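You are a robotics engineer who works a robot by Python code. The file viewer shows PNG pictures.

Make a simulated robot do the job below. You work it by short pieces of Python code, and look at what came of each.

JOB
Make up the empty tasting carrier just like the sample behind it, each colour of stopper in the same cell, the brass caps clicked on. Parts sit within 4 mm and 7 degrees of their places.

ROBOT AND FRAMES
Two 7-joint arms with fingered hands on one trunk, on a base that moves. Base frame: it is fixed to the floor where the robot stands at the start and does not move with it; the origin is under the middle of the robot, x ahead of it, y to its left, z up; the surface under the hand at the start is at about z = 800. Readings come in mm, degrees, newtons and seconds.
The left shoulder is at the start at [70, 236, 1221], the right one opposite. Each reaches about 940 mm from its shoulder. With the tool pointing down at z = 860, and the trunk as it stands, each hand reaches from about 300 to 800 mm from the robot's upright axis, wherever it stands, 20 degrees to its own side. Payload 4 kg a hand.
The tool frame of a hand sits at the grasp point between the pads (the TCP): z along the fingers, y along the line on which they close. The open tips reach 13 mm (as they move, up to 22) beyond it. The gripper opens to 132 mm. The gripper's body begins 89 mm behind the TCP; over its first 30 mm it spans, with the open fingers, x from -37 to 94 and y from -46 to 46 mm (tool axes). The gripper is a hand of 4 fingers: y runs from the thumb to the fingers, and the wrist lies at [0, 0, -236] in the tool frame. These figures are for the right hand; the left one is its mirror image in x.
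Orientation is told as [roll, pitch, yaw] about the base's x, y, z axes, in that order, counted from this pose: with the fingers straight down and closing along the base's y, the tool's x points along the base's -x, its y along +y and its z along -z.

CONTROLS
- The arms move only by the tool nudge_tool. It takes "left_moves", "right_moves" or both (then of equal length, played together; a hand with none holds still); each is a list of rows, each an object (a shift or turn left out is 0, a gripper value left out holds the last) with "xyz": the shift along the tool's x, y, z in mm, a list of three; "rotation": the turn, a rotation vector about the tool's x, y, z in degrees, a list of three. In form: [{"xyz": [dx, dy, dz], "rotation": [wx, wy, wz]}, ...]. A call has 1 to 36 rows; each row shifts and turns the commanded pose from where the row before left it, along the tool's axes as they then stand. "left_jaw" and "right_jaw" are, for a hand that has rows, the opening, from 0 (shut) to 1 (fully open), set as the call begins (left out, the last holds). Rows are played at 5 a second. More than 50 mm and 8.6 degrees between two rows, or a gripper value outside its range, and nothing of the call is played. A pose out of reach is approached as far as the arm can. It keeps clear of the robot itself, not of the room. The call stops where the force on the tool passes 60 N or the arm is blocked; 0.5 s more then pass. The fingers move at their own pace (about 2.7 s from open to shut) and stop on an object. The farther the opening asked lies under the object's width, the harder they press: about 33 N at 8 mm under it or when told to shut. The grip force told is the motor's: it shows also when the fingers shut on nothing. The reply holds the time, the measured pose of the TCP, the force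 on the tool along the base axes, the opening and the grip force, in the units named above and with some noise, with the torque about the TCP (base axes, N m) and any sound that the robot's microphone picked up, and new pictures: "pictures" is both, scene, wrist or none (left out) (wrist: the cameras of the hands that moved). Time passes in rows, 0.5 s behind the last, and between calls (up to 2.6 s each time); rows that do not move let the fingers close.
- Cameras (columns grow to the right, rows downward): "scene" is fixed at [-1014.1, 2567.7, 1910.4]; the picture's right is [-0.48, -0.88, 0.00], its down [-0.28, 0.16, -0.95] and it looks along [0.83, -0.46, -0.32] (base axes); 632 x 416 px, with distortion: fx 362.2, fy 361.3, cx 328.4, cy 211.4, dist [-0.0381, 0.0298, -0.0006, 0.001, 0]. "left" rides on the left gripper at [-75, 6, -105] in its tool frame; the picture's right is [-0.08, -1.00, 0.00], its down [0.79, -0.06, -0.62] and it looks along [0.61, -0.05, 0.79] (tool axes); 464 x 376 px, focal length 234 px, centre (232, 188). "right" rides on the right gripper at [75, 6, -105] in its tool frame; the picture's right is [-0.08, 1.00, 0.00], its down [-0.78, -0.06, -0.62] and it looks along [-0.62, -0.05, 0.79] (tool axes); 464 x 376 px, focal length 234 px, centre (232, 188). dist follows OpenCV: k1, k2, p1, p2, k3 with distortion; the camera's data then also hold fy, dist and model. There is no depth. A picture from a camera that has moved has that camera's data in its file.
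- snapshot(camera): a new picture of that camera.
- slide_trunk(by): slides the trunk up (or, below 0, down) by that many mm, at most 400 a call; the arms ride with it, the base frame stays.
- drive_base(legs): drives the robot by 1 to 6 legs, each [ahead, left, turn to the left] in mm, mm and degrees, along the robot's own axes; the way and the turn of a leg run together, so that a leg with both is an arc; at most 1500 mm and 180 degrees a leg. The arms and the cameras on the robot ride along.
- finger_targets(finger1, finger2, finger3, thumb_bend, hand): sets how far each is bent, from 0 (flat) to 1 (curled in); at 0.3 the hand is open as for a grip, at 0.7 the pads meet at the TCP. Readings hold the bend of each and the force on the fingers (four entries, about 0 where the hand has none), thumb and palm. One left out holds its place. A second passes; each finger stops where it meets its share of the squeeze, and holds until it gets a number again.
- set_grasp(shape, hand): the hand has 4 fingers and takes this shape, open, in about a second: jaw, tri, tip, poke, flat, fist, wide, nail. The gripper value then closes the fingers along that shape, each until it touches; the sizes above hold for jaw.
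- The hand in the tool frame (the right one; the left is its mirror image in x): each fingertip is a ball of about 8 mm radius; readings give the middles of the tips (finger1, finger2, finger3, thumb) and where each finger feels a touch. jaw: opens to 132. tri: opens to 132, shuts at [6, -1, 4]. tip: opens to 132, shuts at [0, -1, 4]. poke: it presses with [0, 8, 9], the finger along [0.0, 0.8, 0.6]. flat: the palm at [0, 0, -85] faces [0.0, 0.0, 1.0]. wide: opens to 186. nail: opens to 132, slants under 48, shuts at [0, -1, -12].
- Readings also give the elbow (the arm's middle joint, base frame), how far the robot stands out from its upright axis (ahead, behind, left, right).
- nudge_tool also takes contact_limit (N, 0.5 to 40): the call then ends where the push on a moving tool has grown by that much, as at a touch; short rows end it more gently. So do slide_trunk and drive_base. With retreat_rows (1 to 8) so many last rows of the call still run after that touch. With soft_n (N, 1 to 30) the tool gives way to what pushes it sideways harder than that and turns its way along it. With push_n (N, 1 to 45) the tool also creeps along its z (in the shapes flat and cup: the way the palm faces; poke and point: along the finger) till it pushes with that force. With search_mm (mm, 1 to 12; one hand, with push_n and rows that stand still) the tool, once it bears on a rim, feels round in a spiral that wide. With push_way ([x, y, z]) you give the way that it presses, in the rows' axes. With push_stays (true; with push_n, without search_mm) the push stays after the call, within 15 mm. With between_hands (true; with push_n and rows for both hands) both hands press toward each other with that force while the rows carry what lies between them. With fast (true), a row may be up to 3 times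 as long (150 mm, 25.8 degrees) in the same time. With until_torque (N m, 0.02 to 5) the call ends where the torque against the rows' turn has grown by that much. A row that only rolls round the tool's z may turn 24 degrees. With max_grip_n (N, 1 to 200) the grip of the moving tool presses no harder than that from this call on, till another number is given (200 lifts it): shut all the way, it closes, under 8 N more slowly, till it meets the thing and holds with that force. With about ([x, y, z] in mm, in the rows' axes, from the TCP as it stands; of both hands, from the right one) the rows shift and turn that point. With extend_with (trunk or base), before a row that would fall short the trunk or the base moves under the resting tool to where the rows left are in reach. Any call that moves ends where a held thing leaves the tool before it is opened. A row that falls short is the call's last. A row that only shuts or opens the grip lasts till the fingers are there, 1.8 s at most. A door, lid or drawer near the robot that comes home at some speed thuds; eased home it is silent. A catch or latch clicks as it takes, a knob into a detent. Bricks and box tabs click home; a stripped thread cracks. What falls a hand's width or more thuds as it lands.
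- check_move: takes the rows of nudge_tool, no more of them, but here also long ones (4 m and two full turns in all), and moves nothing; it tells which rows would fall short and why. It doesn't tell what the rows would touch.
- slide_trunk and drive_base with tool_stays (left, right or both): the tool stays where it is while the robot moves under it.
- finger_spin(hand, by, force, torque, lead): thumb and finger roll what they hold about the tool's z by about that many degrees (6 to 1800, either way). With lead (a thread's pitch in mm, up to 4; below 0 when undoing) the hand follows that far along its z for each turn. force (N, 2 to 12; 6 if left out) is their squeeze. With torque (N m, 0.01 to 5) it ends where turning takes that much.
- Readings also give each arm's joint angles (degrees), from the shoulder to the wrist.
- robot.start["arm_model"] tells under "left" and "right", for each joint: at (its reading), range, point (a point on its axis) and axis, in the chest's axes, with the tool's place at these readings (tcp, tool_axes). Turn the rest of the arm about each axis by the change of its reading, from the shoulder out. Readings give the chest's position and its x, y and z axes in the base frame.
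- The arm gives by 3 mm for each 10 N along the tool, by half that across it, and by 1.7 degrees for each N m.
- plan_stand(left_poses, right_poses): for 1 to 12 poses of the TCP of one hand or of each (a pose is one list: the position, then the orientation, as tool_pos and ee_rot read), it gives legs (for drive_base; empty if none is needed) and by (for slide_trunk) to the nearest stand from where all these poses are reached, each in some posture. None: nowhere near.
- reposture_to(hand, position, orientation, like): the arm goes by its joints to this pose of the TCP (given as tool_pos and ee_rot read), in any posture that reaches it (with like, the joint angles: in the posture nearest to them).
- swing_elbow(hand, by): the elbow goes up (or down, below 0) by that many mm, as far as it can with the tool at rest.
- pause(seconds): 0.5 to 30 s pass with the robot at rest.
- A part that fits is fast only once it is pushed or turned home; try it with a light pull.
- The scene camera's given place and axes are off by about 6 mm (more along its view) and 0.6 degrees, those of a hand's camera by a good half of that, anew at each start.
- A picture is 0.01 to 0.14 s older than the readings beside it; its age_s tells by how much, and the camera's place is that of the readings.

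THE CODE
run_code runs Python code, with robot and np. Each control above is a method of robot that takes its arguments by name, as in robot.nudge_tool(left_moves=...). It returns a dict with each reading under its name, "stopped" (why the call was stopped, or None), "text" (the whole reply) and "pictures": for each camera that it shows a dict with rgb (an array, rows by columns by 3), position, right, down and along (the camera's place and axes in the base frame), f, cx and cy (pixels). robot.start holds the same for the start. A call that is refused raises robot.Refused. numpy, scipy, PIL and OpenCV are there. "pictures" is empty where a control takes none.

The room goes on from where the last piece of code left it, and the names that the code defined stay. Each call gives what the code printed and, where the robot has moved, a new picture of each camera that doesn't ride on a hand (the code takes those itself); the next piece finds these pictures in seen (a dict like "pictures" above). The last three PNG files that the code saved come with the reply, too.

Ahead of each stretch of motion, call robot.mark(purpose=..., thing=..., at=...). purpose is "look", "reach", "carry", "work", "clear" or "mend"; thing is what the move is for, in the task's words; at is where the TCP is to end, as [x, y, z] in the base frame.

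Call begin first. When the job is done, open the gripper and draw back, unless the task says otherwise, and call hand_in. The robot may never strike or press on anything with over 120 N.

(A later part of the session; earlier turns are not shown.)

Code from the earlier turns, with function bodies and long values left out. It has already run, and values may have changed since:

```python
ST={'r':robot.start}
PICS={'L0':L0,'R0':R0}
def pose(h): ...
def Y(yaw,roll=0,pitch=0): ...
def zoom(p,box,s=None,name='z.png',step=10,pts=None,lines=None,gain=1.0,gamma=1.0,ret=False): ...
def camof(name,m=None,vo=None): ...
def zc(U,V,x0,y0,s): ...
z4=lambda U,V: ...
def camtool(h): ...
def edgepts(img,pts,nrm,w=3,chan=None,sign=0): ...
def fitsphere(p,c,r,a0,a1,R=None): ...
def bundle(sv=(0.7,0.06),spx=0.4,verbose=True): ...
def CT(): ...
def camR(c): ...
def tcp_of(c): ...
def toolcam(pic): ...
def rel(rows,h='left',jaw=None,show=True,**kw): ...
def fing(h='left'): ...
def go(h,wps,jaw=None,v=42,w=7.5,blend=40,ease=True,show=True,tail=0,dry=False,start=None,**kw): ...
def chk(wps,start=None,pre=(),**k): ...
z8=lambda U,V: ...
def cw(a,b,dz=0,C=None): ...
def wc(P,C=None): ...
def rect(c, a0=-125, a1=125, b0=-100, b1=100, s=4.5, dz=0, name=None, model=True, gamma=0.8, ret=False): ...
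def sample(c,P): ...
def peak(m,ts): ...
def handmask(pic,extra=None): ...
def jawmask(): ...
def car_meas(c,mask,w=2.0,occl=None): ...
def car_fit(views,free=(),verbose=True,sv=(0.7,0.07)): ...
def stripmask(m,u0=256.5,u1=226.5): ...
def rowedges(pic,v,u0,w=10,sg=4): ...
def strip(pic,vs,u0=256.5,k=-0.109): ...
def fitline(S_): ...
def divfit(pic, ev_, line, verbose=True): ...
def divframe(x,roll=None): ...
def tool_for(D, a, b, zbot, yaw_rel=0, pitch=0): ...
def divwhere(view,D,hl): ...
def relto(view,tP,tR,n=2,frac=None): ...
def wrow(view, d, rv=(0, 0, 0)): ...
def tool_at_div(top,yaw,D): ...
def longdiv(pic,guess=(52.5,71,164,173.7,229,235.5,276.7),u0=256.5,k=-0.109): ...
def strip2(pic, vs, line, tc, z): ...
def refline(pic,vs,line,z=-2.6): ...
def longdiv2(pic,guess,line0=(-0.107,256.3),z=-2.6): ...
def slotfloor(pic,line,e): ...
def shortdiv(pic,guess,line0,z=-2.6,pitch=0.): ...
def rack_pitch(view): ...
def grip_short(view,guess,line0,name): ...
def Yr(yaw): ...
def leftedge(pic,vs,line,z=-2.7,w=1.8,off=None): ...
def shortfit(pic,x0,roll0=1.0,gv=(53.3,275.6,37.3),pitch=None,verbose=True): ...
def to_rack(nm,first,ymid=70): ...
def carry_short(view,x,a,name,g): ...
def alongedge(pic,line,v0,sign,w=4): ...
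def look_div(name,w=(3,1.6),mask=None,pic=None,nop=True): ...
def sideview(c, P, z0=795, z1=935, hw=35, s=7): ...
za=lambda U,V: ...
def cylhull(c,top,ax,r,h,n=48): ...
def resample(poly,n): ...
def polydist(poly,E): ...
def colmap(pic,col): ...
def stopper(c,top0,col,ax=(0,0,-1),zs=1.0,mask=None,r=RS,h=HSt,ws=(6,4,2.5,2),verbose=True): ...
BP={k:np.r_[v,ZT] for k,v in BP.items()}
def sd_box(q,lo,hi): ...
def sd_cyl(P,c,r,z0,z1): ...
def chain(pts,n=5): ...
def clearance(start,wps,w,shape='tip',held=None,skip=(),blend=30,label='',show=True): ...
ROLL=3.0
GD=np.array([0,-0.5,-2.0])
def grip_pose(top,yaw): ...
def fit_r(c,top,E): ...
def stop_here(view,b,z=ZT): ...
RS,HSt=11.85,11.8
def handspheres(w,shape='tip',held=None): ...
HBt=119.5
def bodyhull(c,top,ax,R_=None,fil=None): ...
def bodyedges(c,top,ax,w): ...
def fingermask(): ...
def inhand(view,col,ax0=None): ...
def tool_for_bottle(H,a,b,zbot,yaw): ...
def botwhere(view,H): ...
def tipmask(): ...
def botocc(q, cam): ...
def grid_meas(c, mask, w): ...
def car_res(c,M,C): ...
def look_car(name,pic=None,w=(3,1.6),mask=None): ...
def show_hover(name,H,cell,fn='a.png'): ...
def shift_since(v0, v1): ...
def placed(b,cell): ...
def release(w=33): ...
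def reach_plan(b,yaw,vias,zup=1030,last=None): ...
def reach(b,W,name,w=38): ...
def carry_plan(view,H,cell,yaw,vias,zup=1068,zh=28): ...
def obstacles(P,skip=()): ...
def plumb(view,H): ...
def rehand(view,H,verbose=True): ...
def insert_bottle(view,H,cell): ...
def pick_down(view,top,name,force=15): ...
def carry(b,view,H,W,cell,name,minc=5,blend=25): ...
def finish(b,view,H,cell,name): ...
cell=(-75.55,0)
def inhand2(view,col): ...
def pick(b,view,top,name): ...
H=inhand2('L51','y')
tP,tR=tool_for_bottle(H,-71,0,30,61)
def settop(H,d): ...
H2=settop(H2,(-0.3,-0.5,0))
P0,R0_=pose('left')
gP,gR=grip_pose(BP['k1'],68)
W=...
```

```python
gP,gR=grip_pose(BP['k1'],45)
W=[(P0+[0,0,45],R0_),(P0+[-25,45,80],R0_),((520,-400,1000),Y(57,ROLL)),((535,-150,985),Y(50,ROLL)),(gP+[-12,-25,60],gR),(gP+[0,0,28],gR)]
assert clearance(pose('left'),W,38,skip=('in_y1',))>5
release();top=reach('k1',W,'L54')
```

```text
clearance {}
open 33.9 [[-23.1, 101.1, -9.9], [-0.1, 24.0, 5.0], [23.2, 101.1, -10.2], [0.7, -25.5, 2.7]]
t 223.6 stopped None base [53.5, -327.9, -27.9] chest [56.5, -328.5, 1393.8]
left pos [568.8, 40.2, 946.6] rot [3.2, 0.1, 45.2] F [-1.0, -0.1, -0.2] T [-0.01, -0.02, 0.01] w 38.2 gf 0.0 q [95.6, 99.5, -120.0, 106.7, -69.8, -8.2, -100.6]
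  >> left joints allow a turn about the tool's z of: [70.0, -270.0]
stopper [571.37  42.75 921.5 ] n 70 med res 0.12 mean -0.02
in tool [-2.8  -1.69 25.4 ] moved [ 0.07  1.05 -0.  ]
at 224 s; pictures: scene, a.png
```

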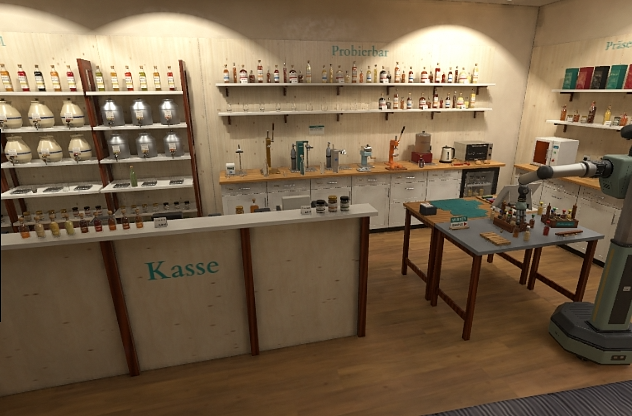

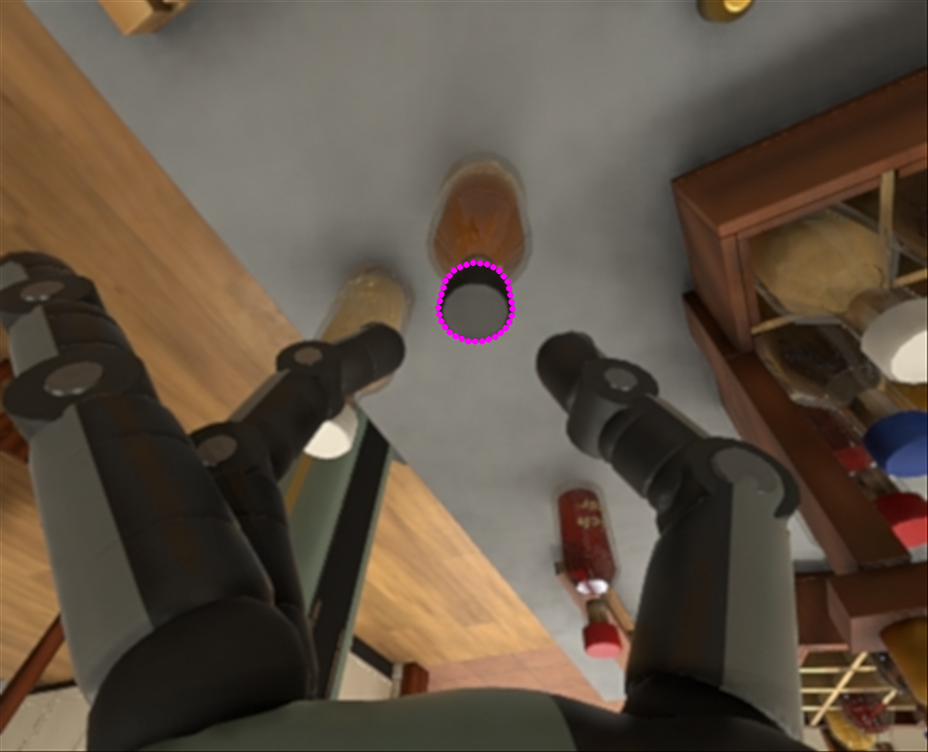

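```python
H=pick('k1','L54',top,'L55');cell=(25.2,0)
P0,R0_=tcp_of(camof('L55'));tP,tR=tool_for_bottle(H,*cell,30,16)
W=[(P0+[0,0,40],R0_),((556,-30,975),Y(43,ROLL)),((553,-260,1000),Y(32,ROLL)),((520,-440,1022),Y(20,ROLL)),(np.r_[cw(25,-60)[:2],1024],tR),(tP,tR)]
H2=carry('k1','L55',H,W,cell,'L56')
```

```text
down [-2.77 -1.16 27.4   0.16 -0.11 -0.01]
t 227.0 stopped None base [53.5, -328.0, -27.9] chest [56.8, -328.5, 1393.8]
left pos [571.9, 42.5, 920.0] rot [3.1, 0.1, 45.1] F [-0.3, -0.6, -0.3] T [-0.02, -0.04, -0.02] w 18.2 gf 15.0 q [92.8, 96.9, -123.2, 103.9, -63.4, -7.8, -101.3]
  >> left joints allow a turn about the tool's z of: [70.0, -270.0]
L55 outline shift [ 0.75 -0.5 ] dr 0.5 score 0.56 at 0 0.53
L55 top [-0.07  0.13 -2.04]
 clearance {}
t 232.0 stopped None base [53.5, -328.0, -27.9] chest [57.6, -331.4, 1387.6]
left pos [587.7, -523.2, 1012.7] rot [3.1, -0.1, 16.2] F [0.1, 0.1, -2.6] T [-0.01, 0.0, 0.02] w 17.8 gf 14.8 q [98.5, 12.8, -115.6, 81.6, -70.4, 12.5, -67.2]
  >> left joints allow a turn about the tool's z of: [120.0, -240.0]
L56 n [26, 53] med 0.13 voff [-0.18  0.66  0.26 -0.02  0.04 -0.08]
shift body/stopper (du,dv,score) [(-0.4, 0.7, 0.48), (0.5, -0.5, 0.87)]
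L55 outline shift [ 0.5  -0.25] dr 0.5 score 0.56 at 0 0.56
L56 outline shift [ 0.5  -1.25] dr 1.0 score 0.49 at 0 0.36
bottle top [ 24.34  -0.72 148.84] bottom [23.29  0.38 29.35]
at 232 s; pictures: scene, a.png
```

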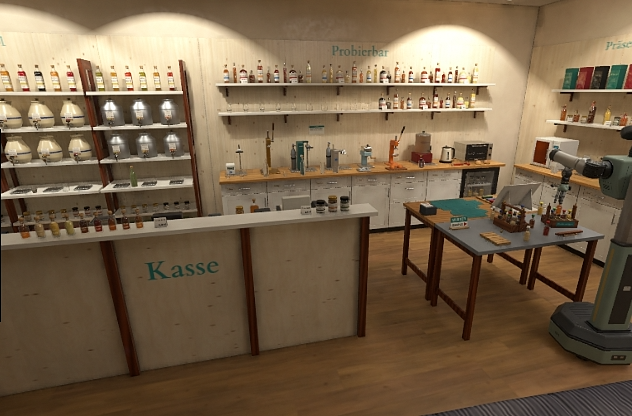

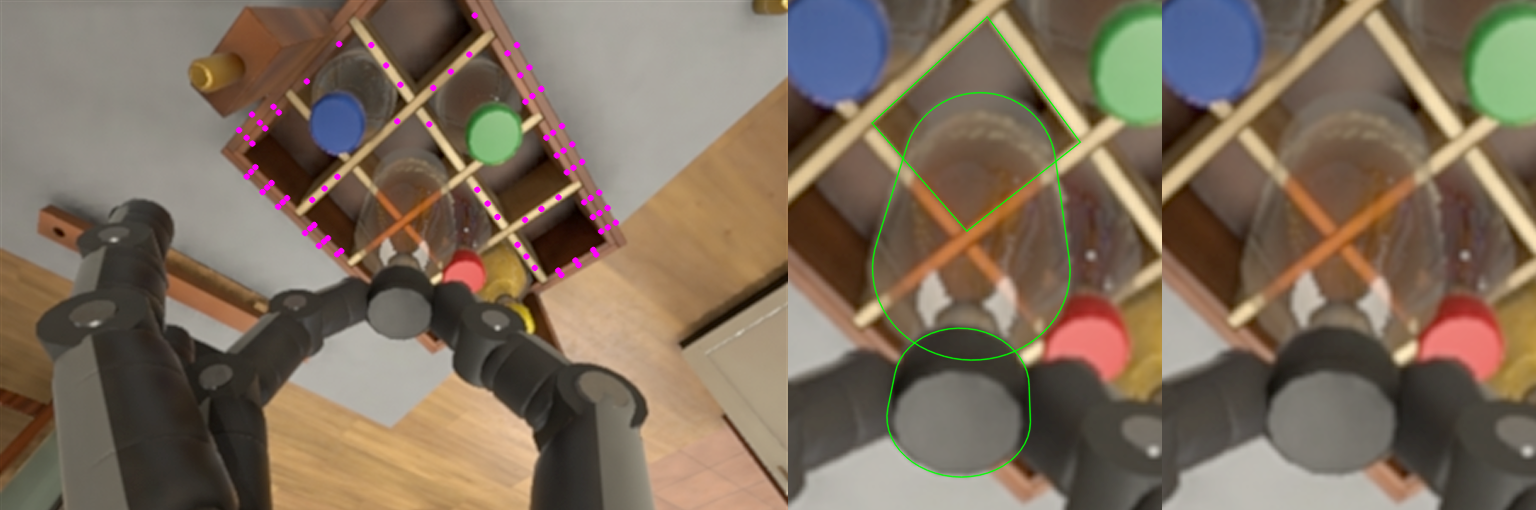

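```python
print(clearance(tool_for_bottle(H2,*cell,-56,16),[],34,skip=('box',)))
finish('k1','L56',H2,cell,'L57')
```

```text
clearance {'in_r2': (14.0, 0.0, [0.0, -31.0, -6.0]), 'posts': (11.5, 0.0, [-23.0, 66.0, -36.0])}
11.5
bottle top [ 24.34  -0.72 148.84] bottom [23.29  0.38 29.35]
stopped in row 23  of 23 F [-0.1, -0.2, -1.8] bottom now at -53.2
L57 n [21, 35] med 0.13 voff [-0.32 -0.25  0.77 -0.01  0.06  0.03]
bottle top [23.67  0.5  64.6 ] bottom [ 24.04  -0.06 -54.89]
at 237 s; pictures: scene, a.png
```

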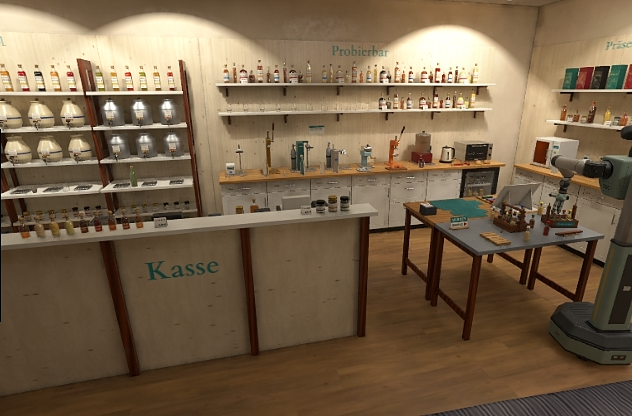

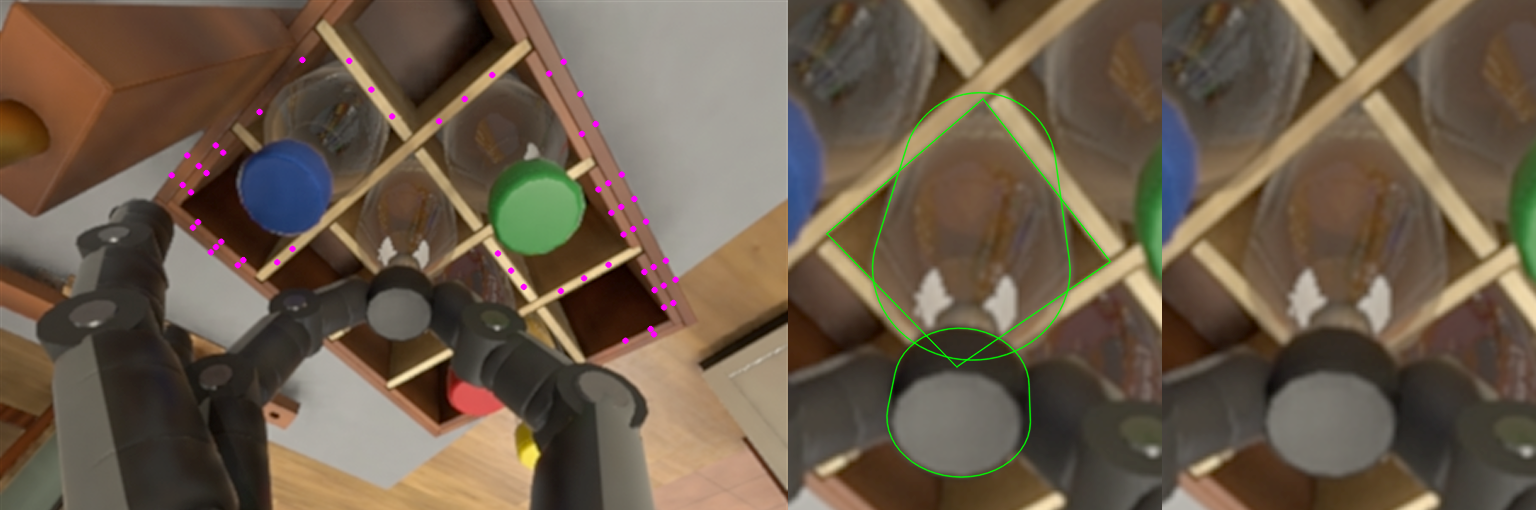

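```python
P0,R0_=pose('left');gP,gR=grip_pose(BP['r1'],25)
W=[(P0+[0,0,45],R0_),(P0+[-35,25,75],R0_),((495,-380,990),Y(20,ROLL)),(gP+[3,-25,58],gR),(gP+[0,0,28],gR)]
assert clearance(pose('left'),W,38,skip=('in_k1',))>5
go('left',W+[(gP,gR)],dry=True)
release();top=reach('r1',W,'L58')
```

```text
clearance {'in_r2': (13.3, 0.0, [0.0, -31.0, -1.0]), 'posts': (12.5, 0.0, [-23.0, 66.0, -36.0])}
13 ['every row is in reach', 'left fingertips at the last pose, as now bent (base frame): [[466.0, -119.0, 917.0], [471.0, -185.0, 913.0], [422.0, -134.0, 919.0], [485.0, -215.0, 913.0]]']
open 32.9 [[-23.6, 103.5, -12.0], [0.1, 24.0, 6.5], [23.2, 100.4, -9.5], [0.3, -26.6, 4.9]]
t 242.4 stopped None base [53.5, -328.0, -27.9] chest [55.9, -329.2, 1385.1]
left pos [476.6, -200.3, 948.4] rot [2.8, 0.0, 24.9] F [-1.0, 0.3, -0.4] T [0.01, -0.01, 0.02] w 36.8 gf 0.0 q [96.7, 65.4, -127.8, 133.5, -66.6, -17.9, -63.6]
  >> left joints allow a turn about the tool's z of: [110.0, -230.0]
stopper [ 476.91 -198.96  921.5 ] n 70 med res 0.29 mean -0.22
in tool [-1.36 -0.52 26.02] moved [-0.29  1.24 -0.  ]
at 242 s; pictures: scene, a.png
```

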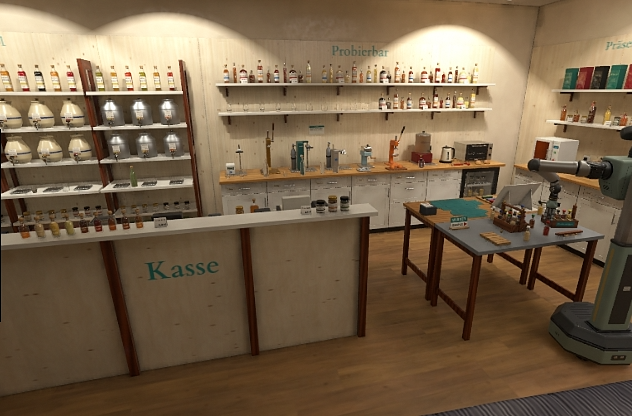

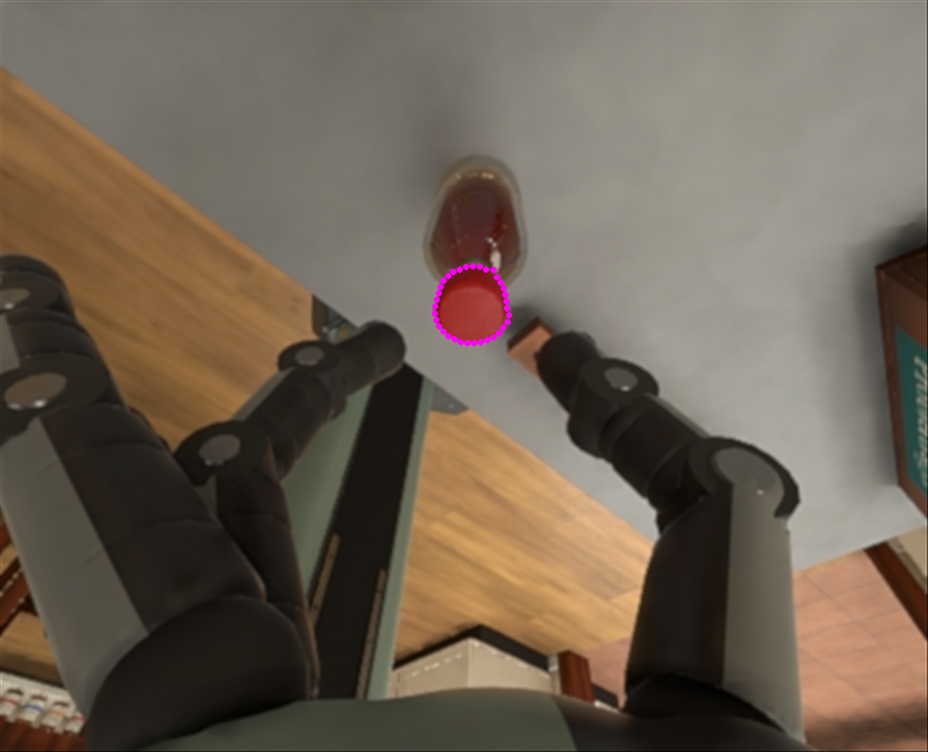

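```python
H=pick('r1','L58',top,'L59');cell=(75.55,-50.35)
print(clearance(tool_for_bottle(H,*cell,-56,16),[],34,skip=('box',)))
P0,R0_=tcp_of(camof('L59'));tP,tR=tool_for_bottle(H,*cell,30,16)
W=[(P0+[0,0,40],R0_),(P0+[22,-70,80],Y(22,ROLL)),(np.r_[cw(85,-95)[:2],1022],tR),(tP,tR)]
H2=carry('r1','L59',H,W,cell,'L60')
```

```text
down [-1.35 -0.04 28.02 -0.11 -0.08 -0.  ]
t 247.0 stopped None base [53.5, -327.9, -27.9] chest [56.0, -329.2, 1384.9]
left pos [478.5, -198.0, 919.2] rot [2.8, 0.0, 24.9] F [-0.2, 0.0, 0.6] T [0.0, -0.02, -0.02] w 16.3 gf 15.3 q [89.8, 65.0, -125.4, 129.7, -63.9, -21.0, -67.1]
  >> left joints allow a turn about the tool's z of: [100.0, -240.0]
L59 outline shift [0.25 0.75] dr 0.75 score 0.63 at 0 0.6
L59 top [ 0.72 -0.45 -2.  ]
 clearance {'in_b1': (13.8, 0.0, [0.0, -31.0, -6.0])}
13.8
 clearance {}
t 250.5 stopped None base [53.5, -327.9, -27.9] chest [56.5, -330.7, 1386.4]
left pos [569.6, -454.9, 1012.9] rot [2.7, -0.3, 16.2] F [0.2, -0.3, -2.7] T [-0.02, -0.01, -0.01] w 15.9 gf 15.4 q [99.5, 24.6, -114.4, 98.4, -71.1, 6.4, -63.2]
  >> left joints allow a turn about the tool's z of: [120.0, -240.0]
L60 n [17, 37] med 0.19 voff [ 1.03 -0.81  0.51 -0.01  0.04  0.07]
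shift body/stopper (du,dv,score) [(0.2, 0.4, 0.69), (-0.7, 0.3, 0.41)]
L59 outline shift [0.   0.25] dr 0.75 score 0.63 at 0 0.63
L60 outline shift [ 0.5 -1. ] dr 1.0 score 0.59 at 0 0.51
bottle top [ 74.93 -50.44 149.53] bottom [ 74.22 -49.36  30.04]
at 250 s; pictures: scene, a.png
```

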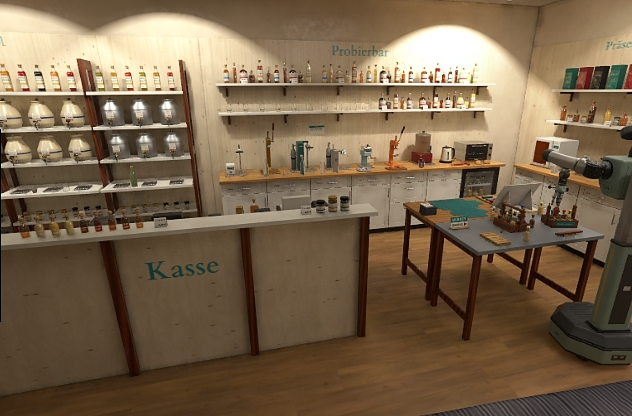

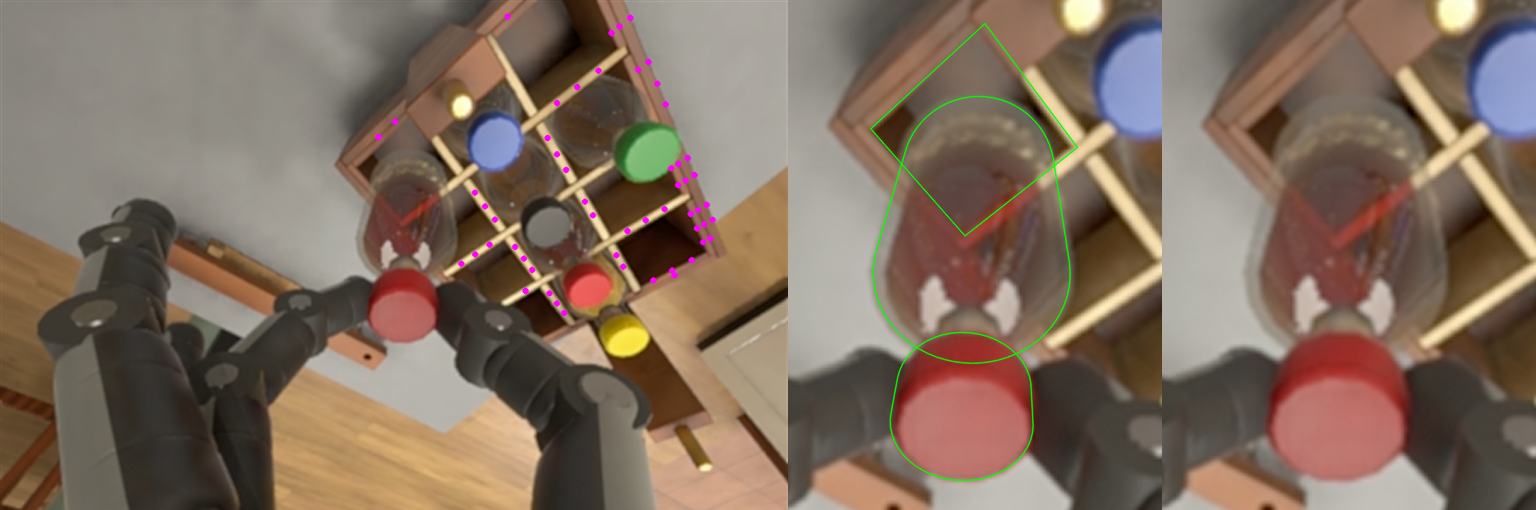

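```python
import inspect
finish('r1','L60',H2,cell,'L61')
print(pose('left'))
```

```text
bottle top [ 74.93 -50.44 149.53] bottom [ 74.22 -49.36  30.04]
stopped in row 23  of 23 F [-0.1, -0.5, -2.2] bottom now at -55.2
L61 n [8, 8] med 0.13 voff [ 1.   -0.03 -0.39 -0.    0.01  0.01]
bottle top [ 74.44 -49.82  63.59] bottom [ 74.24 -50.36 -55.91]
(array([ 568.3, -455.2,  927.5]), array([[-0.96, -0.27, -0.02],
       [-0.28,  0.96,  0.06],
       [ 0.  ,  0.06, -1.  ]]))
at 256 s; pictures: scene, a.png
```

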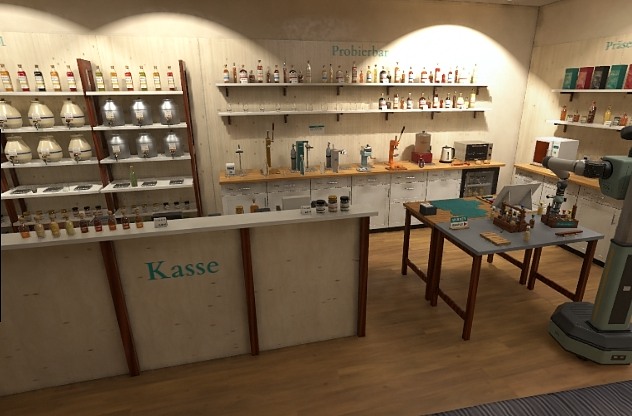

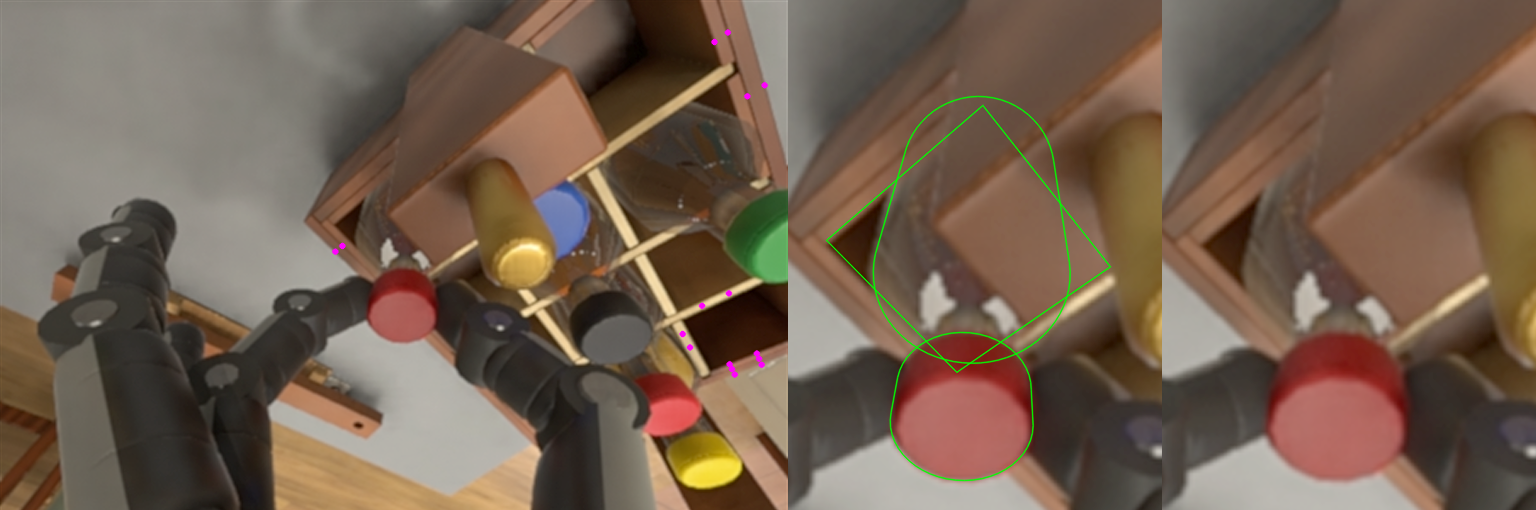

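```python
P0,R0_=pose('left')
print(ST['r']['left_joint_angles'] if 'left_joint_angles' in ST['r'] else [k for k in ST['r'].keys()])
for yaw in (16,30,45,60):
    gP,gR=grip_pose(BP['w1'],yaw)
    W=[(P0+[0,0,45],R0_),(P0+[-25,30,70],R0_),(np.array([520,-250,995.]),Y((16+yaw)/2,ROLL)),(gP+[5,-40,62],gR),(gP+[0,0,28],gR)]
    print(yaw);clearance(pose('left'),W,38,skip=('in_r1',));go('left',W,dry=True)
```

```text
['stopped', 'text', 't', 'left_tool_pos', 'left_ee_rot', 'left_contact_force', 'left_torque', 'left_grip_width', 'left_grasp_force', 'left_shape', 'left_bend', 'left_finger forces', 'left_fingertips', 'left_touch', 'left_joint angles', 'left_elbow', 'right_tool_pos', 'right_ee_rot', 'right_contact_force', 'right_torque', 'right_grip_width', 'right_grasp_force', 'right_shape', 'right_bend', 'right_finger forces', 'right_fingertips', 'right_joint angles', 'right_elbow', "left joints allow a turn about the tool's z of", 'trunk travel left (down, up)', 'robot x, y, heading', 'stands out', 'chest position', 'chest axes', 'stopped in row 23 (left hand)', 'pictures']
16
 clearance {'in_k1': (13.8, 0.0, [0.0, -38.0, -15.0])}
15 ['every row is in reach', 'left fingertips at the last pose, as now bent (base frame): [[485.0, 117.0, 948.0], [480.0, 52.0, 944.0], [440.0, 107.0, 948.0], [489.0, 20.0, 944.0]]']
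30
 clearance {'in_k1': (13.8, 0.0, [0.0, -38.0, -15.0])}
15 ['every row is in reach', 'left fingertips at the last pose, as now bent (base frame): [[465.0, 115.0, 948.0], [476.0, 50.0, 944.0], [424.0, 94.0, 948.0], [493.0, 21.0, 944.0]]']
45
 clearance {'in_k1': (13.8, 0.0, [0.0, -38.0, -15.0])}
15 ['every row is in reach', 'left fingertips at the last pose, as now bent (base frame): [[445.0, 107.0, 948.0], [473.0, 47.0, 944.0], [412.0, 76.0, 948.0], [496.0, 24.0, 944.0]]']
60
 clearance {'in_k1': (13.8, 0.0, [0.0, -38.0, -15.0])}
15 ['every row is in reach', 'left fingertips at the last pose, as now bent (base frame): [[428.0, 95.0, 948.0], [470.0, 44.0, 944.0], [404.0, 56.0, 948.0], [499.0, 28.0, 944.0]]']
at 256 s; pictures: scene
```

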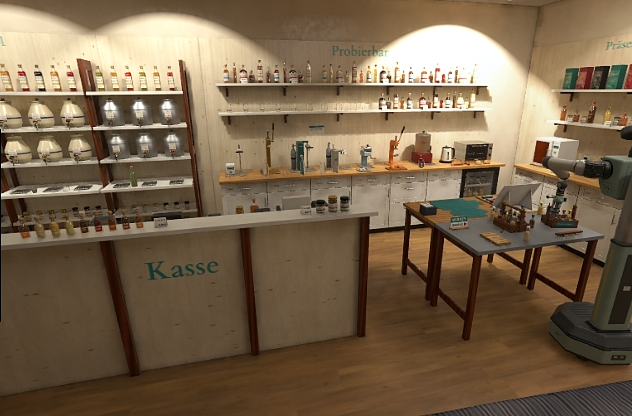

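```python
gP,gR=grip_pose(BP['w1'],16)
W=[(P0+[0,0,45],R0_),(P0+[-25,30,70],R0_),(np.array([520,-250,995.]),gR),(gP+[5,-40,62],gR),(gP+[0,0,28],gR)]
release(); top=reach('w1',W,'L62'); print(top, ST['r']['left_joint angles'])
```

```text
open 33.1 [[-22.8, 100.3, -9.3], [0.7, 25.1, 5.2], [23.6, 101.7, -12.1], [-0.3, -25.6, 4.9]]
t 261.6 stopped None base [53.5, -327.9, -27.9] chest [55.7, -327.3, 1390.4]
left pos [483.8, 36.4, 949.1] rot [3.2, 0.0, 16.2] F [0.2, 0.1, 0.2] T [0.02, -0.01, 0.01] w 37.0 gf 0.1 q [80.0, 109.9, -110.8, 123.5, -64.9, -15.0, -125.6]
  >> left joints allow a turn about the tool's z of: [40.0, -300.0]
stopper [485.24  35.88 921.5 ] n 70 med res 0.51 mean 0.24
in tool [-0.48 -2.38 26.02] moved [0.64 0.28 0.  ]
[485.24  35.88 921.5 ] [80.0, 109.9, -110.8, 123.5, -64.9, -15.0, -125.6]
at 262 s; pictures: scene, a.png
```

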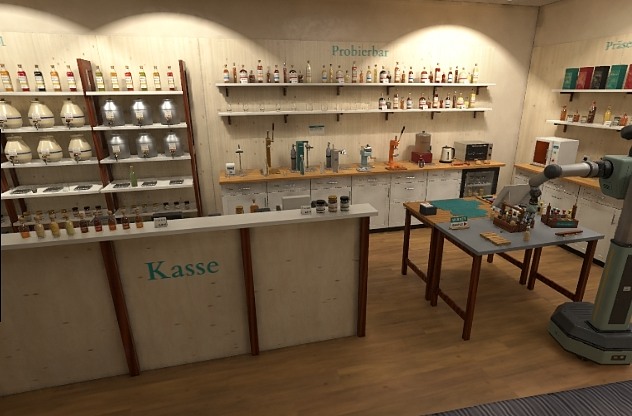

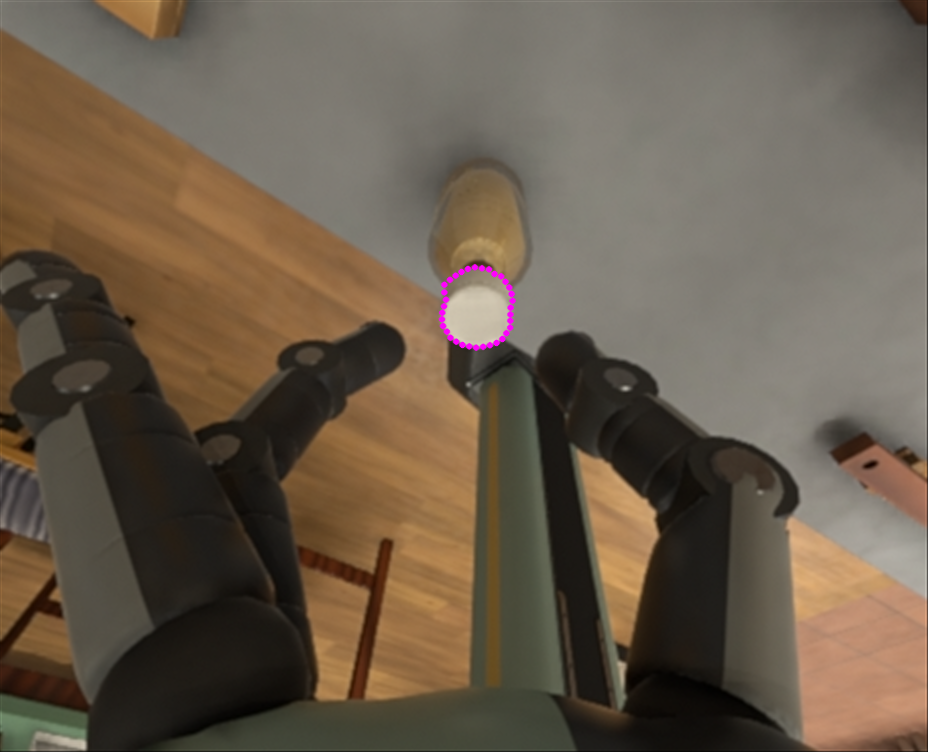

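```python
H=pick('w1','L62',top,'L63'); P0,R0_=tcp_of(camof('L63')); cell=(-25.2,-50.35)
tP,tR=tool_for_bottle(H,*cell,30,16); print(tP)
W=[(P0+[0,0,40],R0_),(np.array([495,-60,995.]),R0_),(np.array([490,-400,1018.]),tR),(cw(-10,-85,0)*[1,1,0]+[0,0,1022],tR),(tP,tR)]
clearance((P0,R0_),W,24,held='bottle',skip=('table',),blend=25); go('left',W,dry=True,start=(P0,R0_))
```

```text
down [-0.47 -1.84 28.02  0.18 -0.08 -0.  ]
t 265.2 stopped None base [53.5, -328.0, -27.9] chest [55.9, -327.2, 1390.4]
left pos [483.9, 36.7, 919.2] rot [2.9, -0.2, 16.0] F [0.4, -0.2, 0.2] T [0.02, -0.01, 0.03] w 16.1 gf 14.6 q [78.1, 107.1, -115.4, 120.7, -57.8, -16.6, -127.1]
  >> left joints allow a turn about the tool's z of: [40.0, -300.0]
L63 outline shift [1.75 0.5 ] dr 0.0 score 0.55 at 0 0.46
L63 top [-2.76 -0.74 -4.32]
[ 516.51 -542.45 1010.36]
 clearance {}
17 ['every row is in reach', 'left fingertips at the last pose, as now bent (base frame): [[514.0, -452.0, 1017.0], [512.0, -528.0, 1008.0], [471.0, -468.0, 1015.0], [521.0, -559.0, 1008.0]]']
at 265 s; pictures: scene
```

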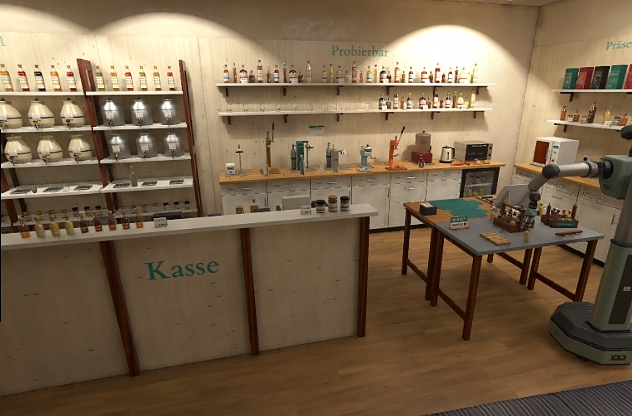

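```python
zoom(PICS['L63'],(100,80,380,300),3.5,'a.png',step=0); print(H, ST['r']['left_fingertips'], ST['r']['left_touch']); print(GD)
```

```text
(array([-2.76, -0.74, -4.32]), array([ 0.  , -0.05,  1.  ])) [[-23.4, 87.6, -0.2], [-0.4, 14.7, 5.5], [23.0, 84.0, 1.1], [0.1, -18.1, 2.5]] [None, [-0.6, 9.6, 5.2], None, [-0.7, -12.5, 3.1]]
[ 0.  -0.5 -2. ]
at 265 s; pictures: a.png
```

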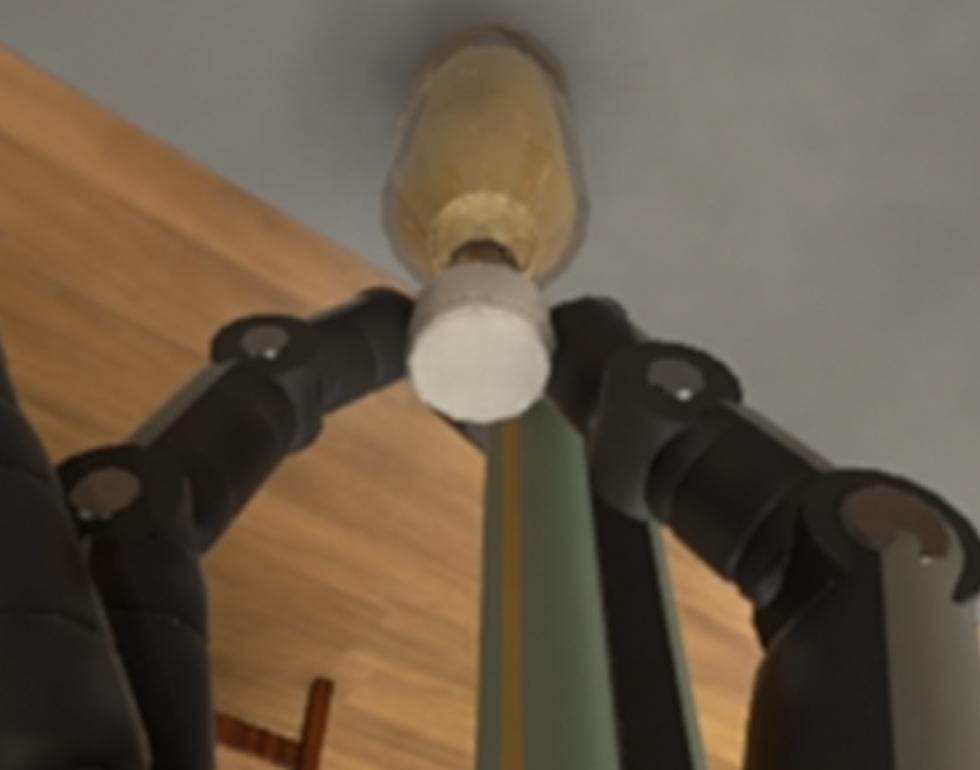

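```python
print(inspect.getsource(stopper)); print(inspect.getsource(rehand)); 
tc=toolcam(PICS['L63'])
for st0 in (GD,GD+[-1,0,0],GD+[-2,0,-1]):
    t_,E=stopper(tc,st0,'w',ax=H[1],zs=0.15,r=RS,h=HSt,ws=(5,3,2),verbose=True);print(t_)
zoom(PICS['L63'],(190,130,290,220),8,'a.png',step=0,pts=E)
zoom(PICS['L59'],(190,130,290,220),8,'b.png',step=0)
print(H2)
```

```text
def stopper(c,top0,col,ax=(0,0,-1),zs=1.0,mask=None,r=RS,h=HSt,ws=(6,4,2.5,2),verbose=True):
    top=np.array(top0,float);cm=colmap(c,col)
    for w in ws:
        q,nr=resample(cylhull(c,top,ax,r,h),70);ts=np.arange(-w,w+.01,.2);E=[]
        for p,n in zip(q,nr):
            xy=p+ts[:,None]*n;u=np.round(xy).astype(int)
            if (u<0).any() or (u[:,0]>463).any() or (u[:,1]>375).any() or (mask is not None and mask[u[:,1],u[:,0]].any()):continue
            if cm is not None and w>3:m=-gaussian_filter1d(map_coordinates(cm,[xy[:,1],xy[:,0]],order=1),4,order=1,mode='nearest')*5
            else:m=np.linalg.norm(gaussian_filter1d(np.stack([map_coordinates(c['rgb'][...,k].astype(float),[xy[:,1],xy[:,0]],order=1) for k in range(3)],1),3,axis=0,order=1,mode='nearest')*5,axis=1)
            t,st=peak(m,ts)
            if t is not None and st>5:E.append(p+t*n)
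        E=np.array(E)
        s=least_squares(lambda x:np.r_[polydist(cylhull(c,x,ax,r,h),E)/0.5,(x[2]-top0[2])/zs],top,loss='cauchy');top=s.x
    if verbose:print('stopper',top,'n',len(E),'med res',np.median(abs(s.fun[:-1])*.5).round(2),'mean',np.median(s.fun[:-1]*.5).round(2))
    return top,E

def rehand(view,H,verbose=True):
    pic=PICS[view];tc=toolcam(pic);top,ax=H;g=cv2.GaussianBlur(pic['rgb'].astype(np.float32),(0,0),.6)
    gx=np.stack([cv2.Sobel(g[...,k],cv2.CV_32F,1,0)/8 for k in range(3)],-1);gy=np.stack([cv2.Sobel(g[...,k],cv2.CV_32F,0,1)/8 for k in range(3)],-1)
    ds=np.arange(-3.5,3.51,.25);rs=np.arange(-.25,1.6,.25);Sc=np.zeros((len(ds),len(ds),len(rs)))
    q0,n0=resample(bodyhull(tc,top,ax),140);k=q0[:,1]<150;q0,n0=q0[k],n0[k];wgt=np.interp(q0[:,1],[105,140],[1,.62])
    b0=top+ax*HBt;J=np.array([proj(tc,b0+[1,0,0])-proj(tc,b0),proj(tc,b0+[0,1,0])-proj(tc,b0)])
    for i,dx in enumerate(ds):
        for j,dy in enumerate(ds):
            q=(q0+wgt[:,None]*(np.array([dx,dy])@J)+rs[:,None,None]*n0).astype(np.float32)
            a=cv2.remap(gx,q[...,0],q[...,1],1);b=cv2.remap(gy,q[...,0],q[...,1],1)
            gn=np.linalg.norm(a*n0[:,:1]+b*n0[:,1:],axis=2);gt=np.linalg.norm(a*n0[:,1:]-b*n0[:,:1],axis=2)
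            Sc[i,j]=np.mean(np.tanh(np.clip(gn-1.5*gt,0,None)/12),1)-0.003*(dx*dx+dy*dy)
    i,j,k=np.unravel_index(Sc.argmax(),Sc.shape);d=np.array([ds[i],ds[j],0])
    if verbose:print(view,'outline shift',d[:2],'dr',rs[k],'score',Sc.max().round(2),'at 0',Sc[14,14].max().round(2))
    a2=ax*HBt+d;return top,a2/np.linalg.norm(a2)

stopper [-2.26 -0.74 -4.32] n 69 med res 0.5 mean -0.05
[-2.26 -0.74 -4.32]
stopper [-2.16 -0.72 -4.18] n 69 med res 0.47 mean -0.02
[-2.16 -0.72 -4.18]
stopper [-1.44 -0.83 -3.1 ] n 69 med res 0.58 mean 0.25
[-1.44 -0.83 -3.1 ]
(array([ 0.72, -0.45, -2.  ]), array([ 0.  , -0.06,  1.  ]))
at 265 s; pictures: a.png, b.png
```

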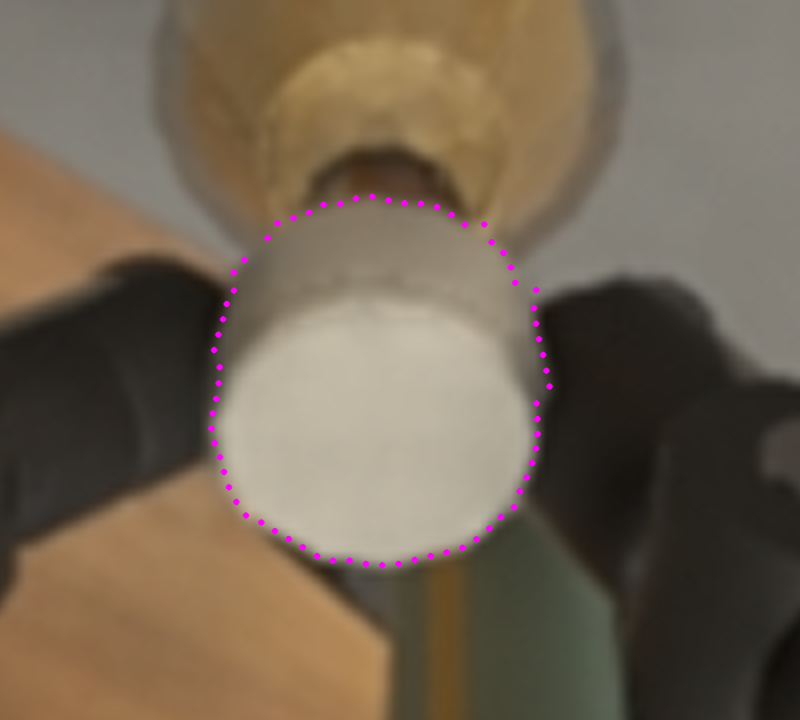

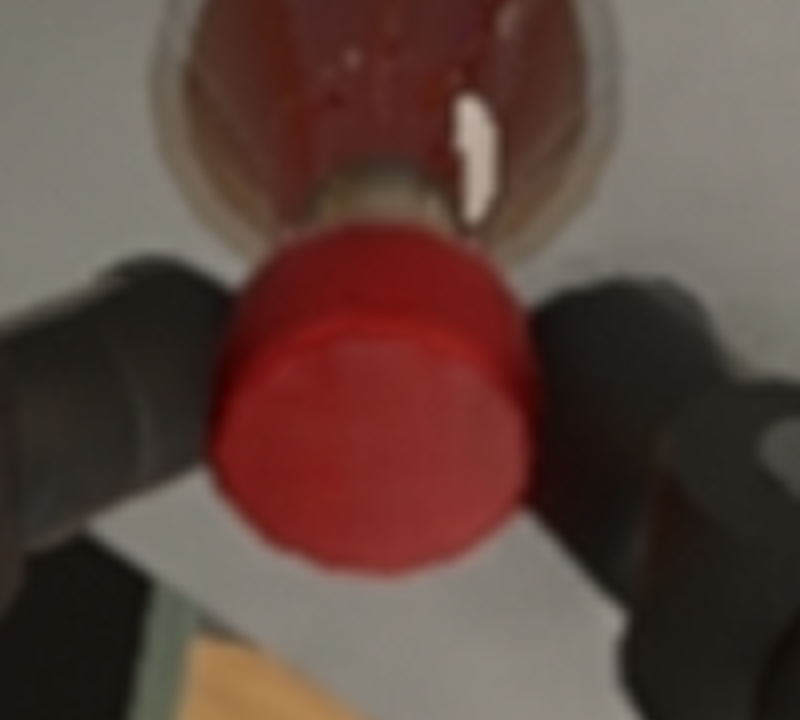

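```python
t_,E=stopper(tc,np.array([-0.5,-0.5,-2.3]),'w',ax=H[1],zs=0.01,r=RS+0.2,h=HSt,ws=(3,2),verbose=True)
H=(t_+[-0.4,0,0],H[1]); H1=rehand('L63',H); print(H,H1)
tP,tR=tool_for_bottle(H,*cell,30,16); print(tP)
W=[(P0+[0,0,40],R0_),(np.array([495,-60,995.]),R0_),(np.array([490,-400,1018.]),tR),(cw(-10,-85,0)*[1,1,0]+[0,0,1022],tR),(tP,tR)]
H2=carry('w1','L63',H,W,cell,'L64')
```

```text
stopper [-0.82 -0.92 -2.3 ] n 69 med res 0.52 mean 0.09
L63 outline shift [1.25 0.5 ] dr 0.5 score 0.56 at 0 0.52
(array([-1.22, -0.92, -2.3 ]), array([ 0.  , -0.05,  1.  ])) (array([-1.22, -0.92, -2.3 ]), array([ 0.01, -0.05,  1.  ]))
[ 517.96 -541.96 1012.38]
 clearance {}
t 270.3 stopped None base [53.5, -327.9, -27.9] chest [56.0, -331.2, 1387.5]
left pos [517.8, -541.8, 1014.0] rot [2.9, -0.3, 16.0] F [-0.1, -0.2, -1.5] T [-0.01, -0.03, 0.0] w 16.0 gf 15.0 q [100.5, 8.9, -115.8, 91.0, -68.2, 11.3, -54.5]
  >> left joints allow a turn about the tool's z of: [130.0, -230.0]
L64 n [23, 34] med 0.11 voff [ 0.56  0.54  0.53 -0.03  0.02 -0.04]
shift body/stopper (du,dv,score) [(0.3, -1.2, 0.67), (0.3, -1.3, 0.56)]
L63 outline shift [1.25 0.5 ] dr 0.5 score 0.56 at 0 0.52
L64 outline shift [ 0.25 -0.25] dr 1.0 score 0.61 at 0 0.6
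bottle top [-25.89 -50.95 150.49] bottom [-26.1  -50.84  30.99]
at 270 s; pictures: scene, a.png
```

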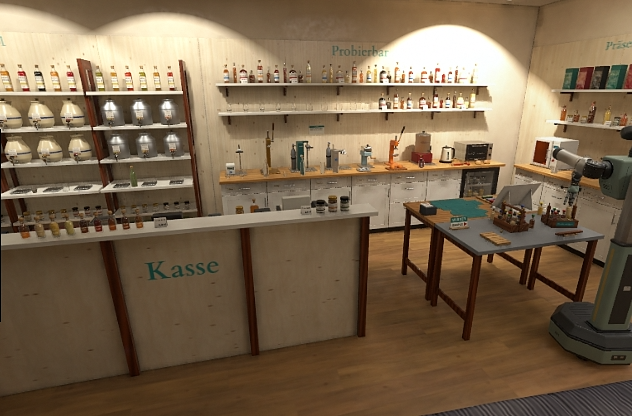

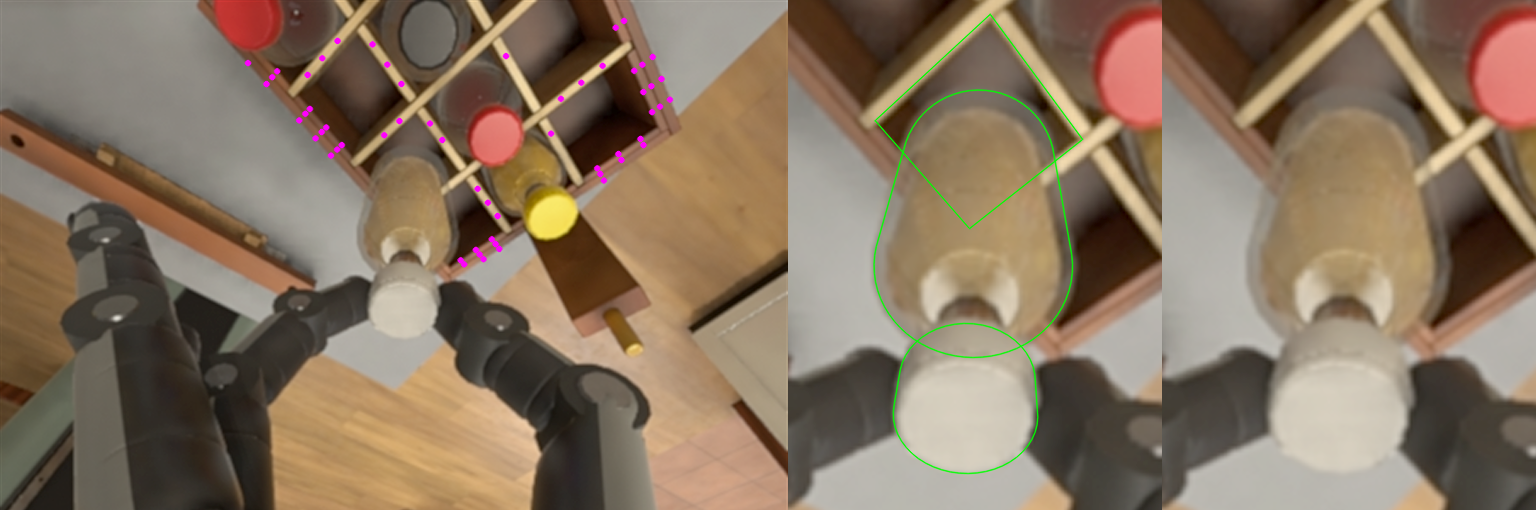

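```python
finish('w1','L64',H2,cell,'L65')
P0,R0_=pose('left')
for yaw in (60,80,106):
    gP,gR=grip_pose(BP['g1'],yaw)
    W=[(P0+[0,0,45],R0_),(P0+[-15,30,75],R0_),(np.array([530,-380,1005.]),Y(16+(yaw-16)*.5,ROLL)),(gP+[-20,-20,62],gR),(gP+[0,0,28],gR)]
    print(yaw);clearance(pose('left'),W,38,skip=('in_w1',));go('left',W,dry=True)
```

```text
bottle top [-25.89 -50.95 150.49] bottom [-26.1  -50.84  30.99]
stopped in row 23  of 23 F [0.6, -0.5, -0.7] bottom now at -53.5
L65 n [12, 30] med 0.1 voff [-0.25  1.17  1.23 -0.01  0.01 -0.05]
bottle top [-25.92 -50.07  64.05] bottom [-26.12 -49.96 -55.45]
60
 clearance {}
12 ['every row is in reach', 'left fingertips at the last pose, as now bent (base frame): [[568.0, -186.0, 951.0], [619.0, -242.0, 942.0], [553.0, -230.0, 946.0], [647.0, -258.0, 942.0]]']
80
 clearance {}
14 ['every row is in reach', 'left fingertips at the last pose, as now bent (base frame): [[550.0, -211.0, 951.0], [617.0, -247.0, 942.0], [551.0, -258.0, 947.0], [649.0, -252.0, 942.0]]']
106
 clearance {}
17 ['every row is in reach', 'left fingertips at the last pose, as now bent (base frame): [[542.0, -251.0, 950.0], [617.0, -254.0, 942.0], [563.0, -293.0, 946.0], [649.0, -245.0, 942.0]]']
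at 275 s; pictures: scene, a.png
```

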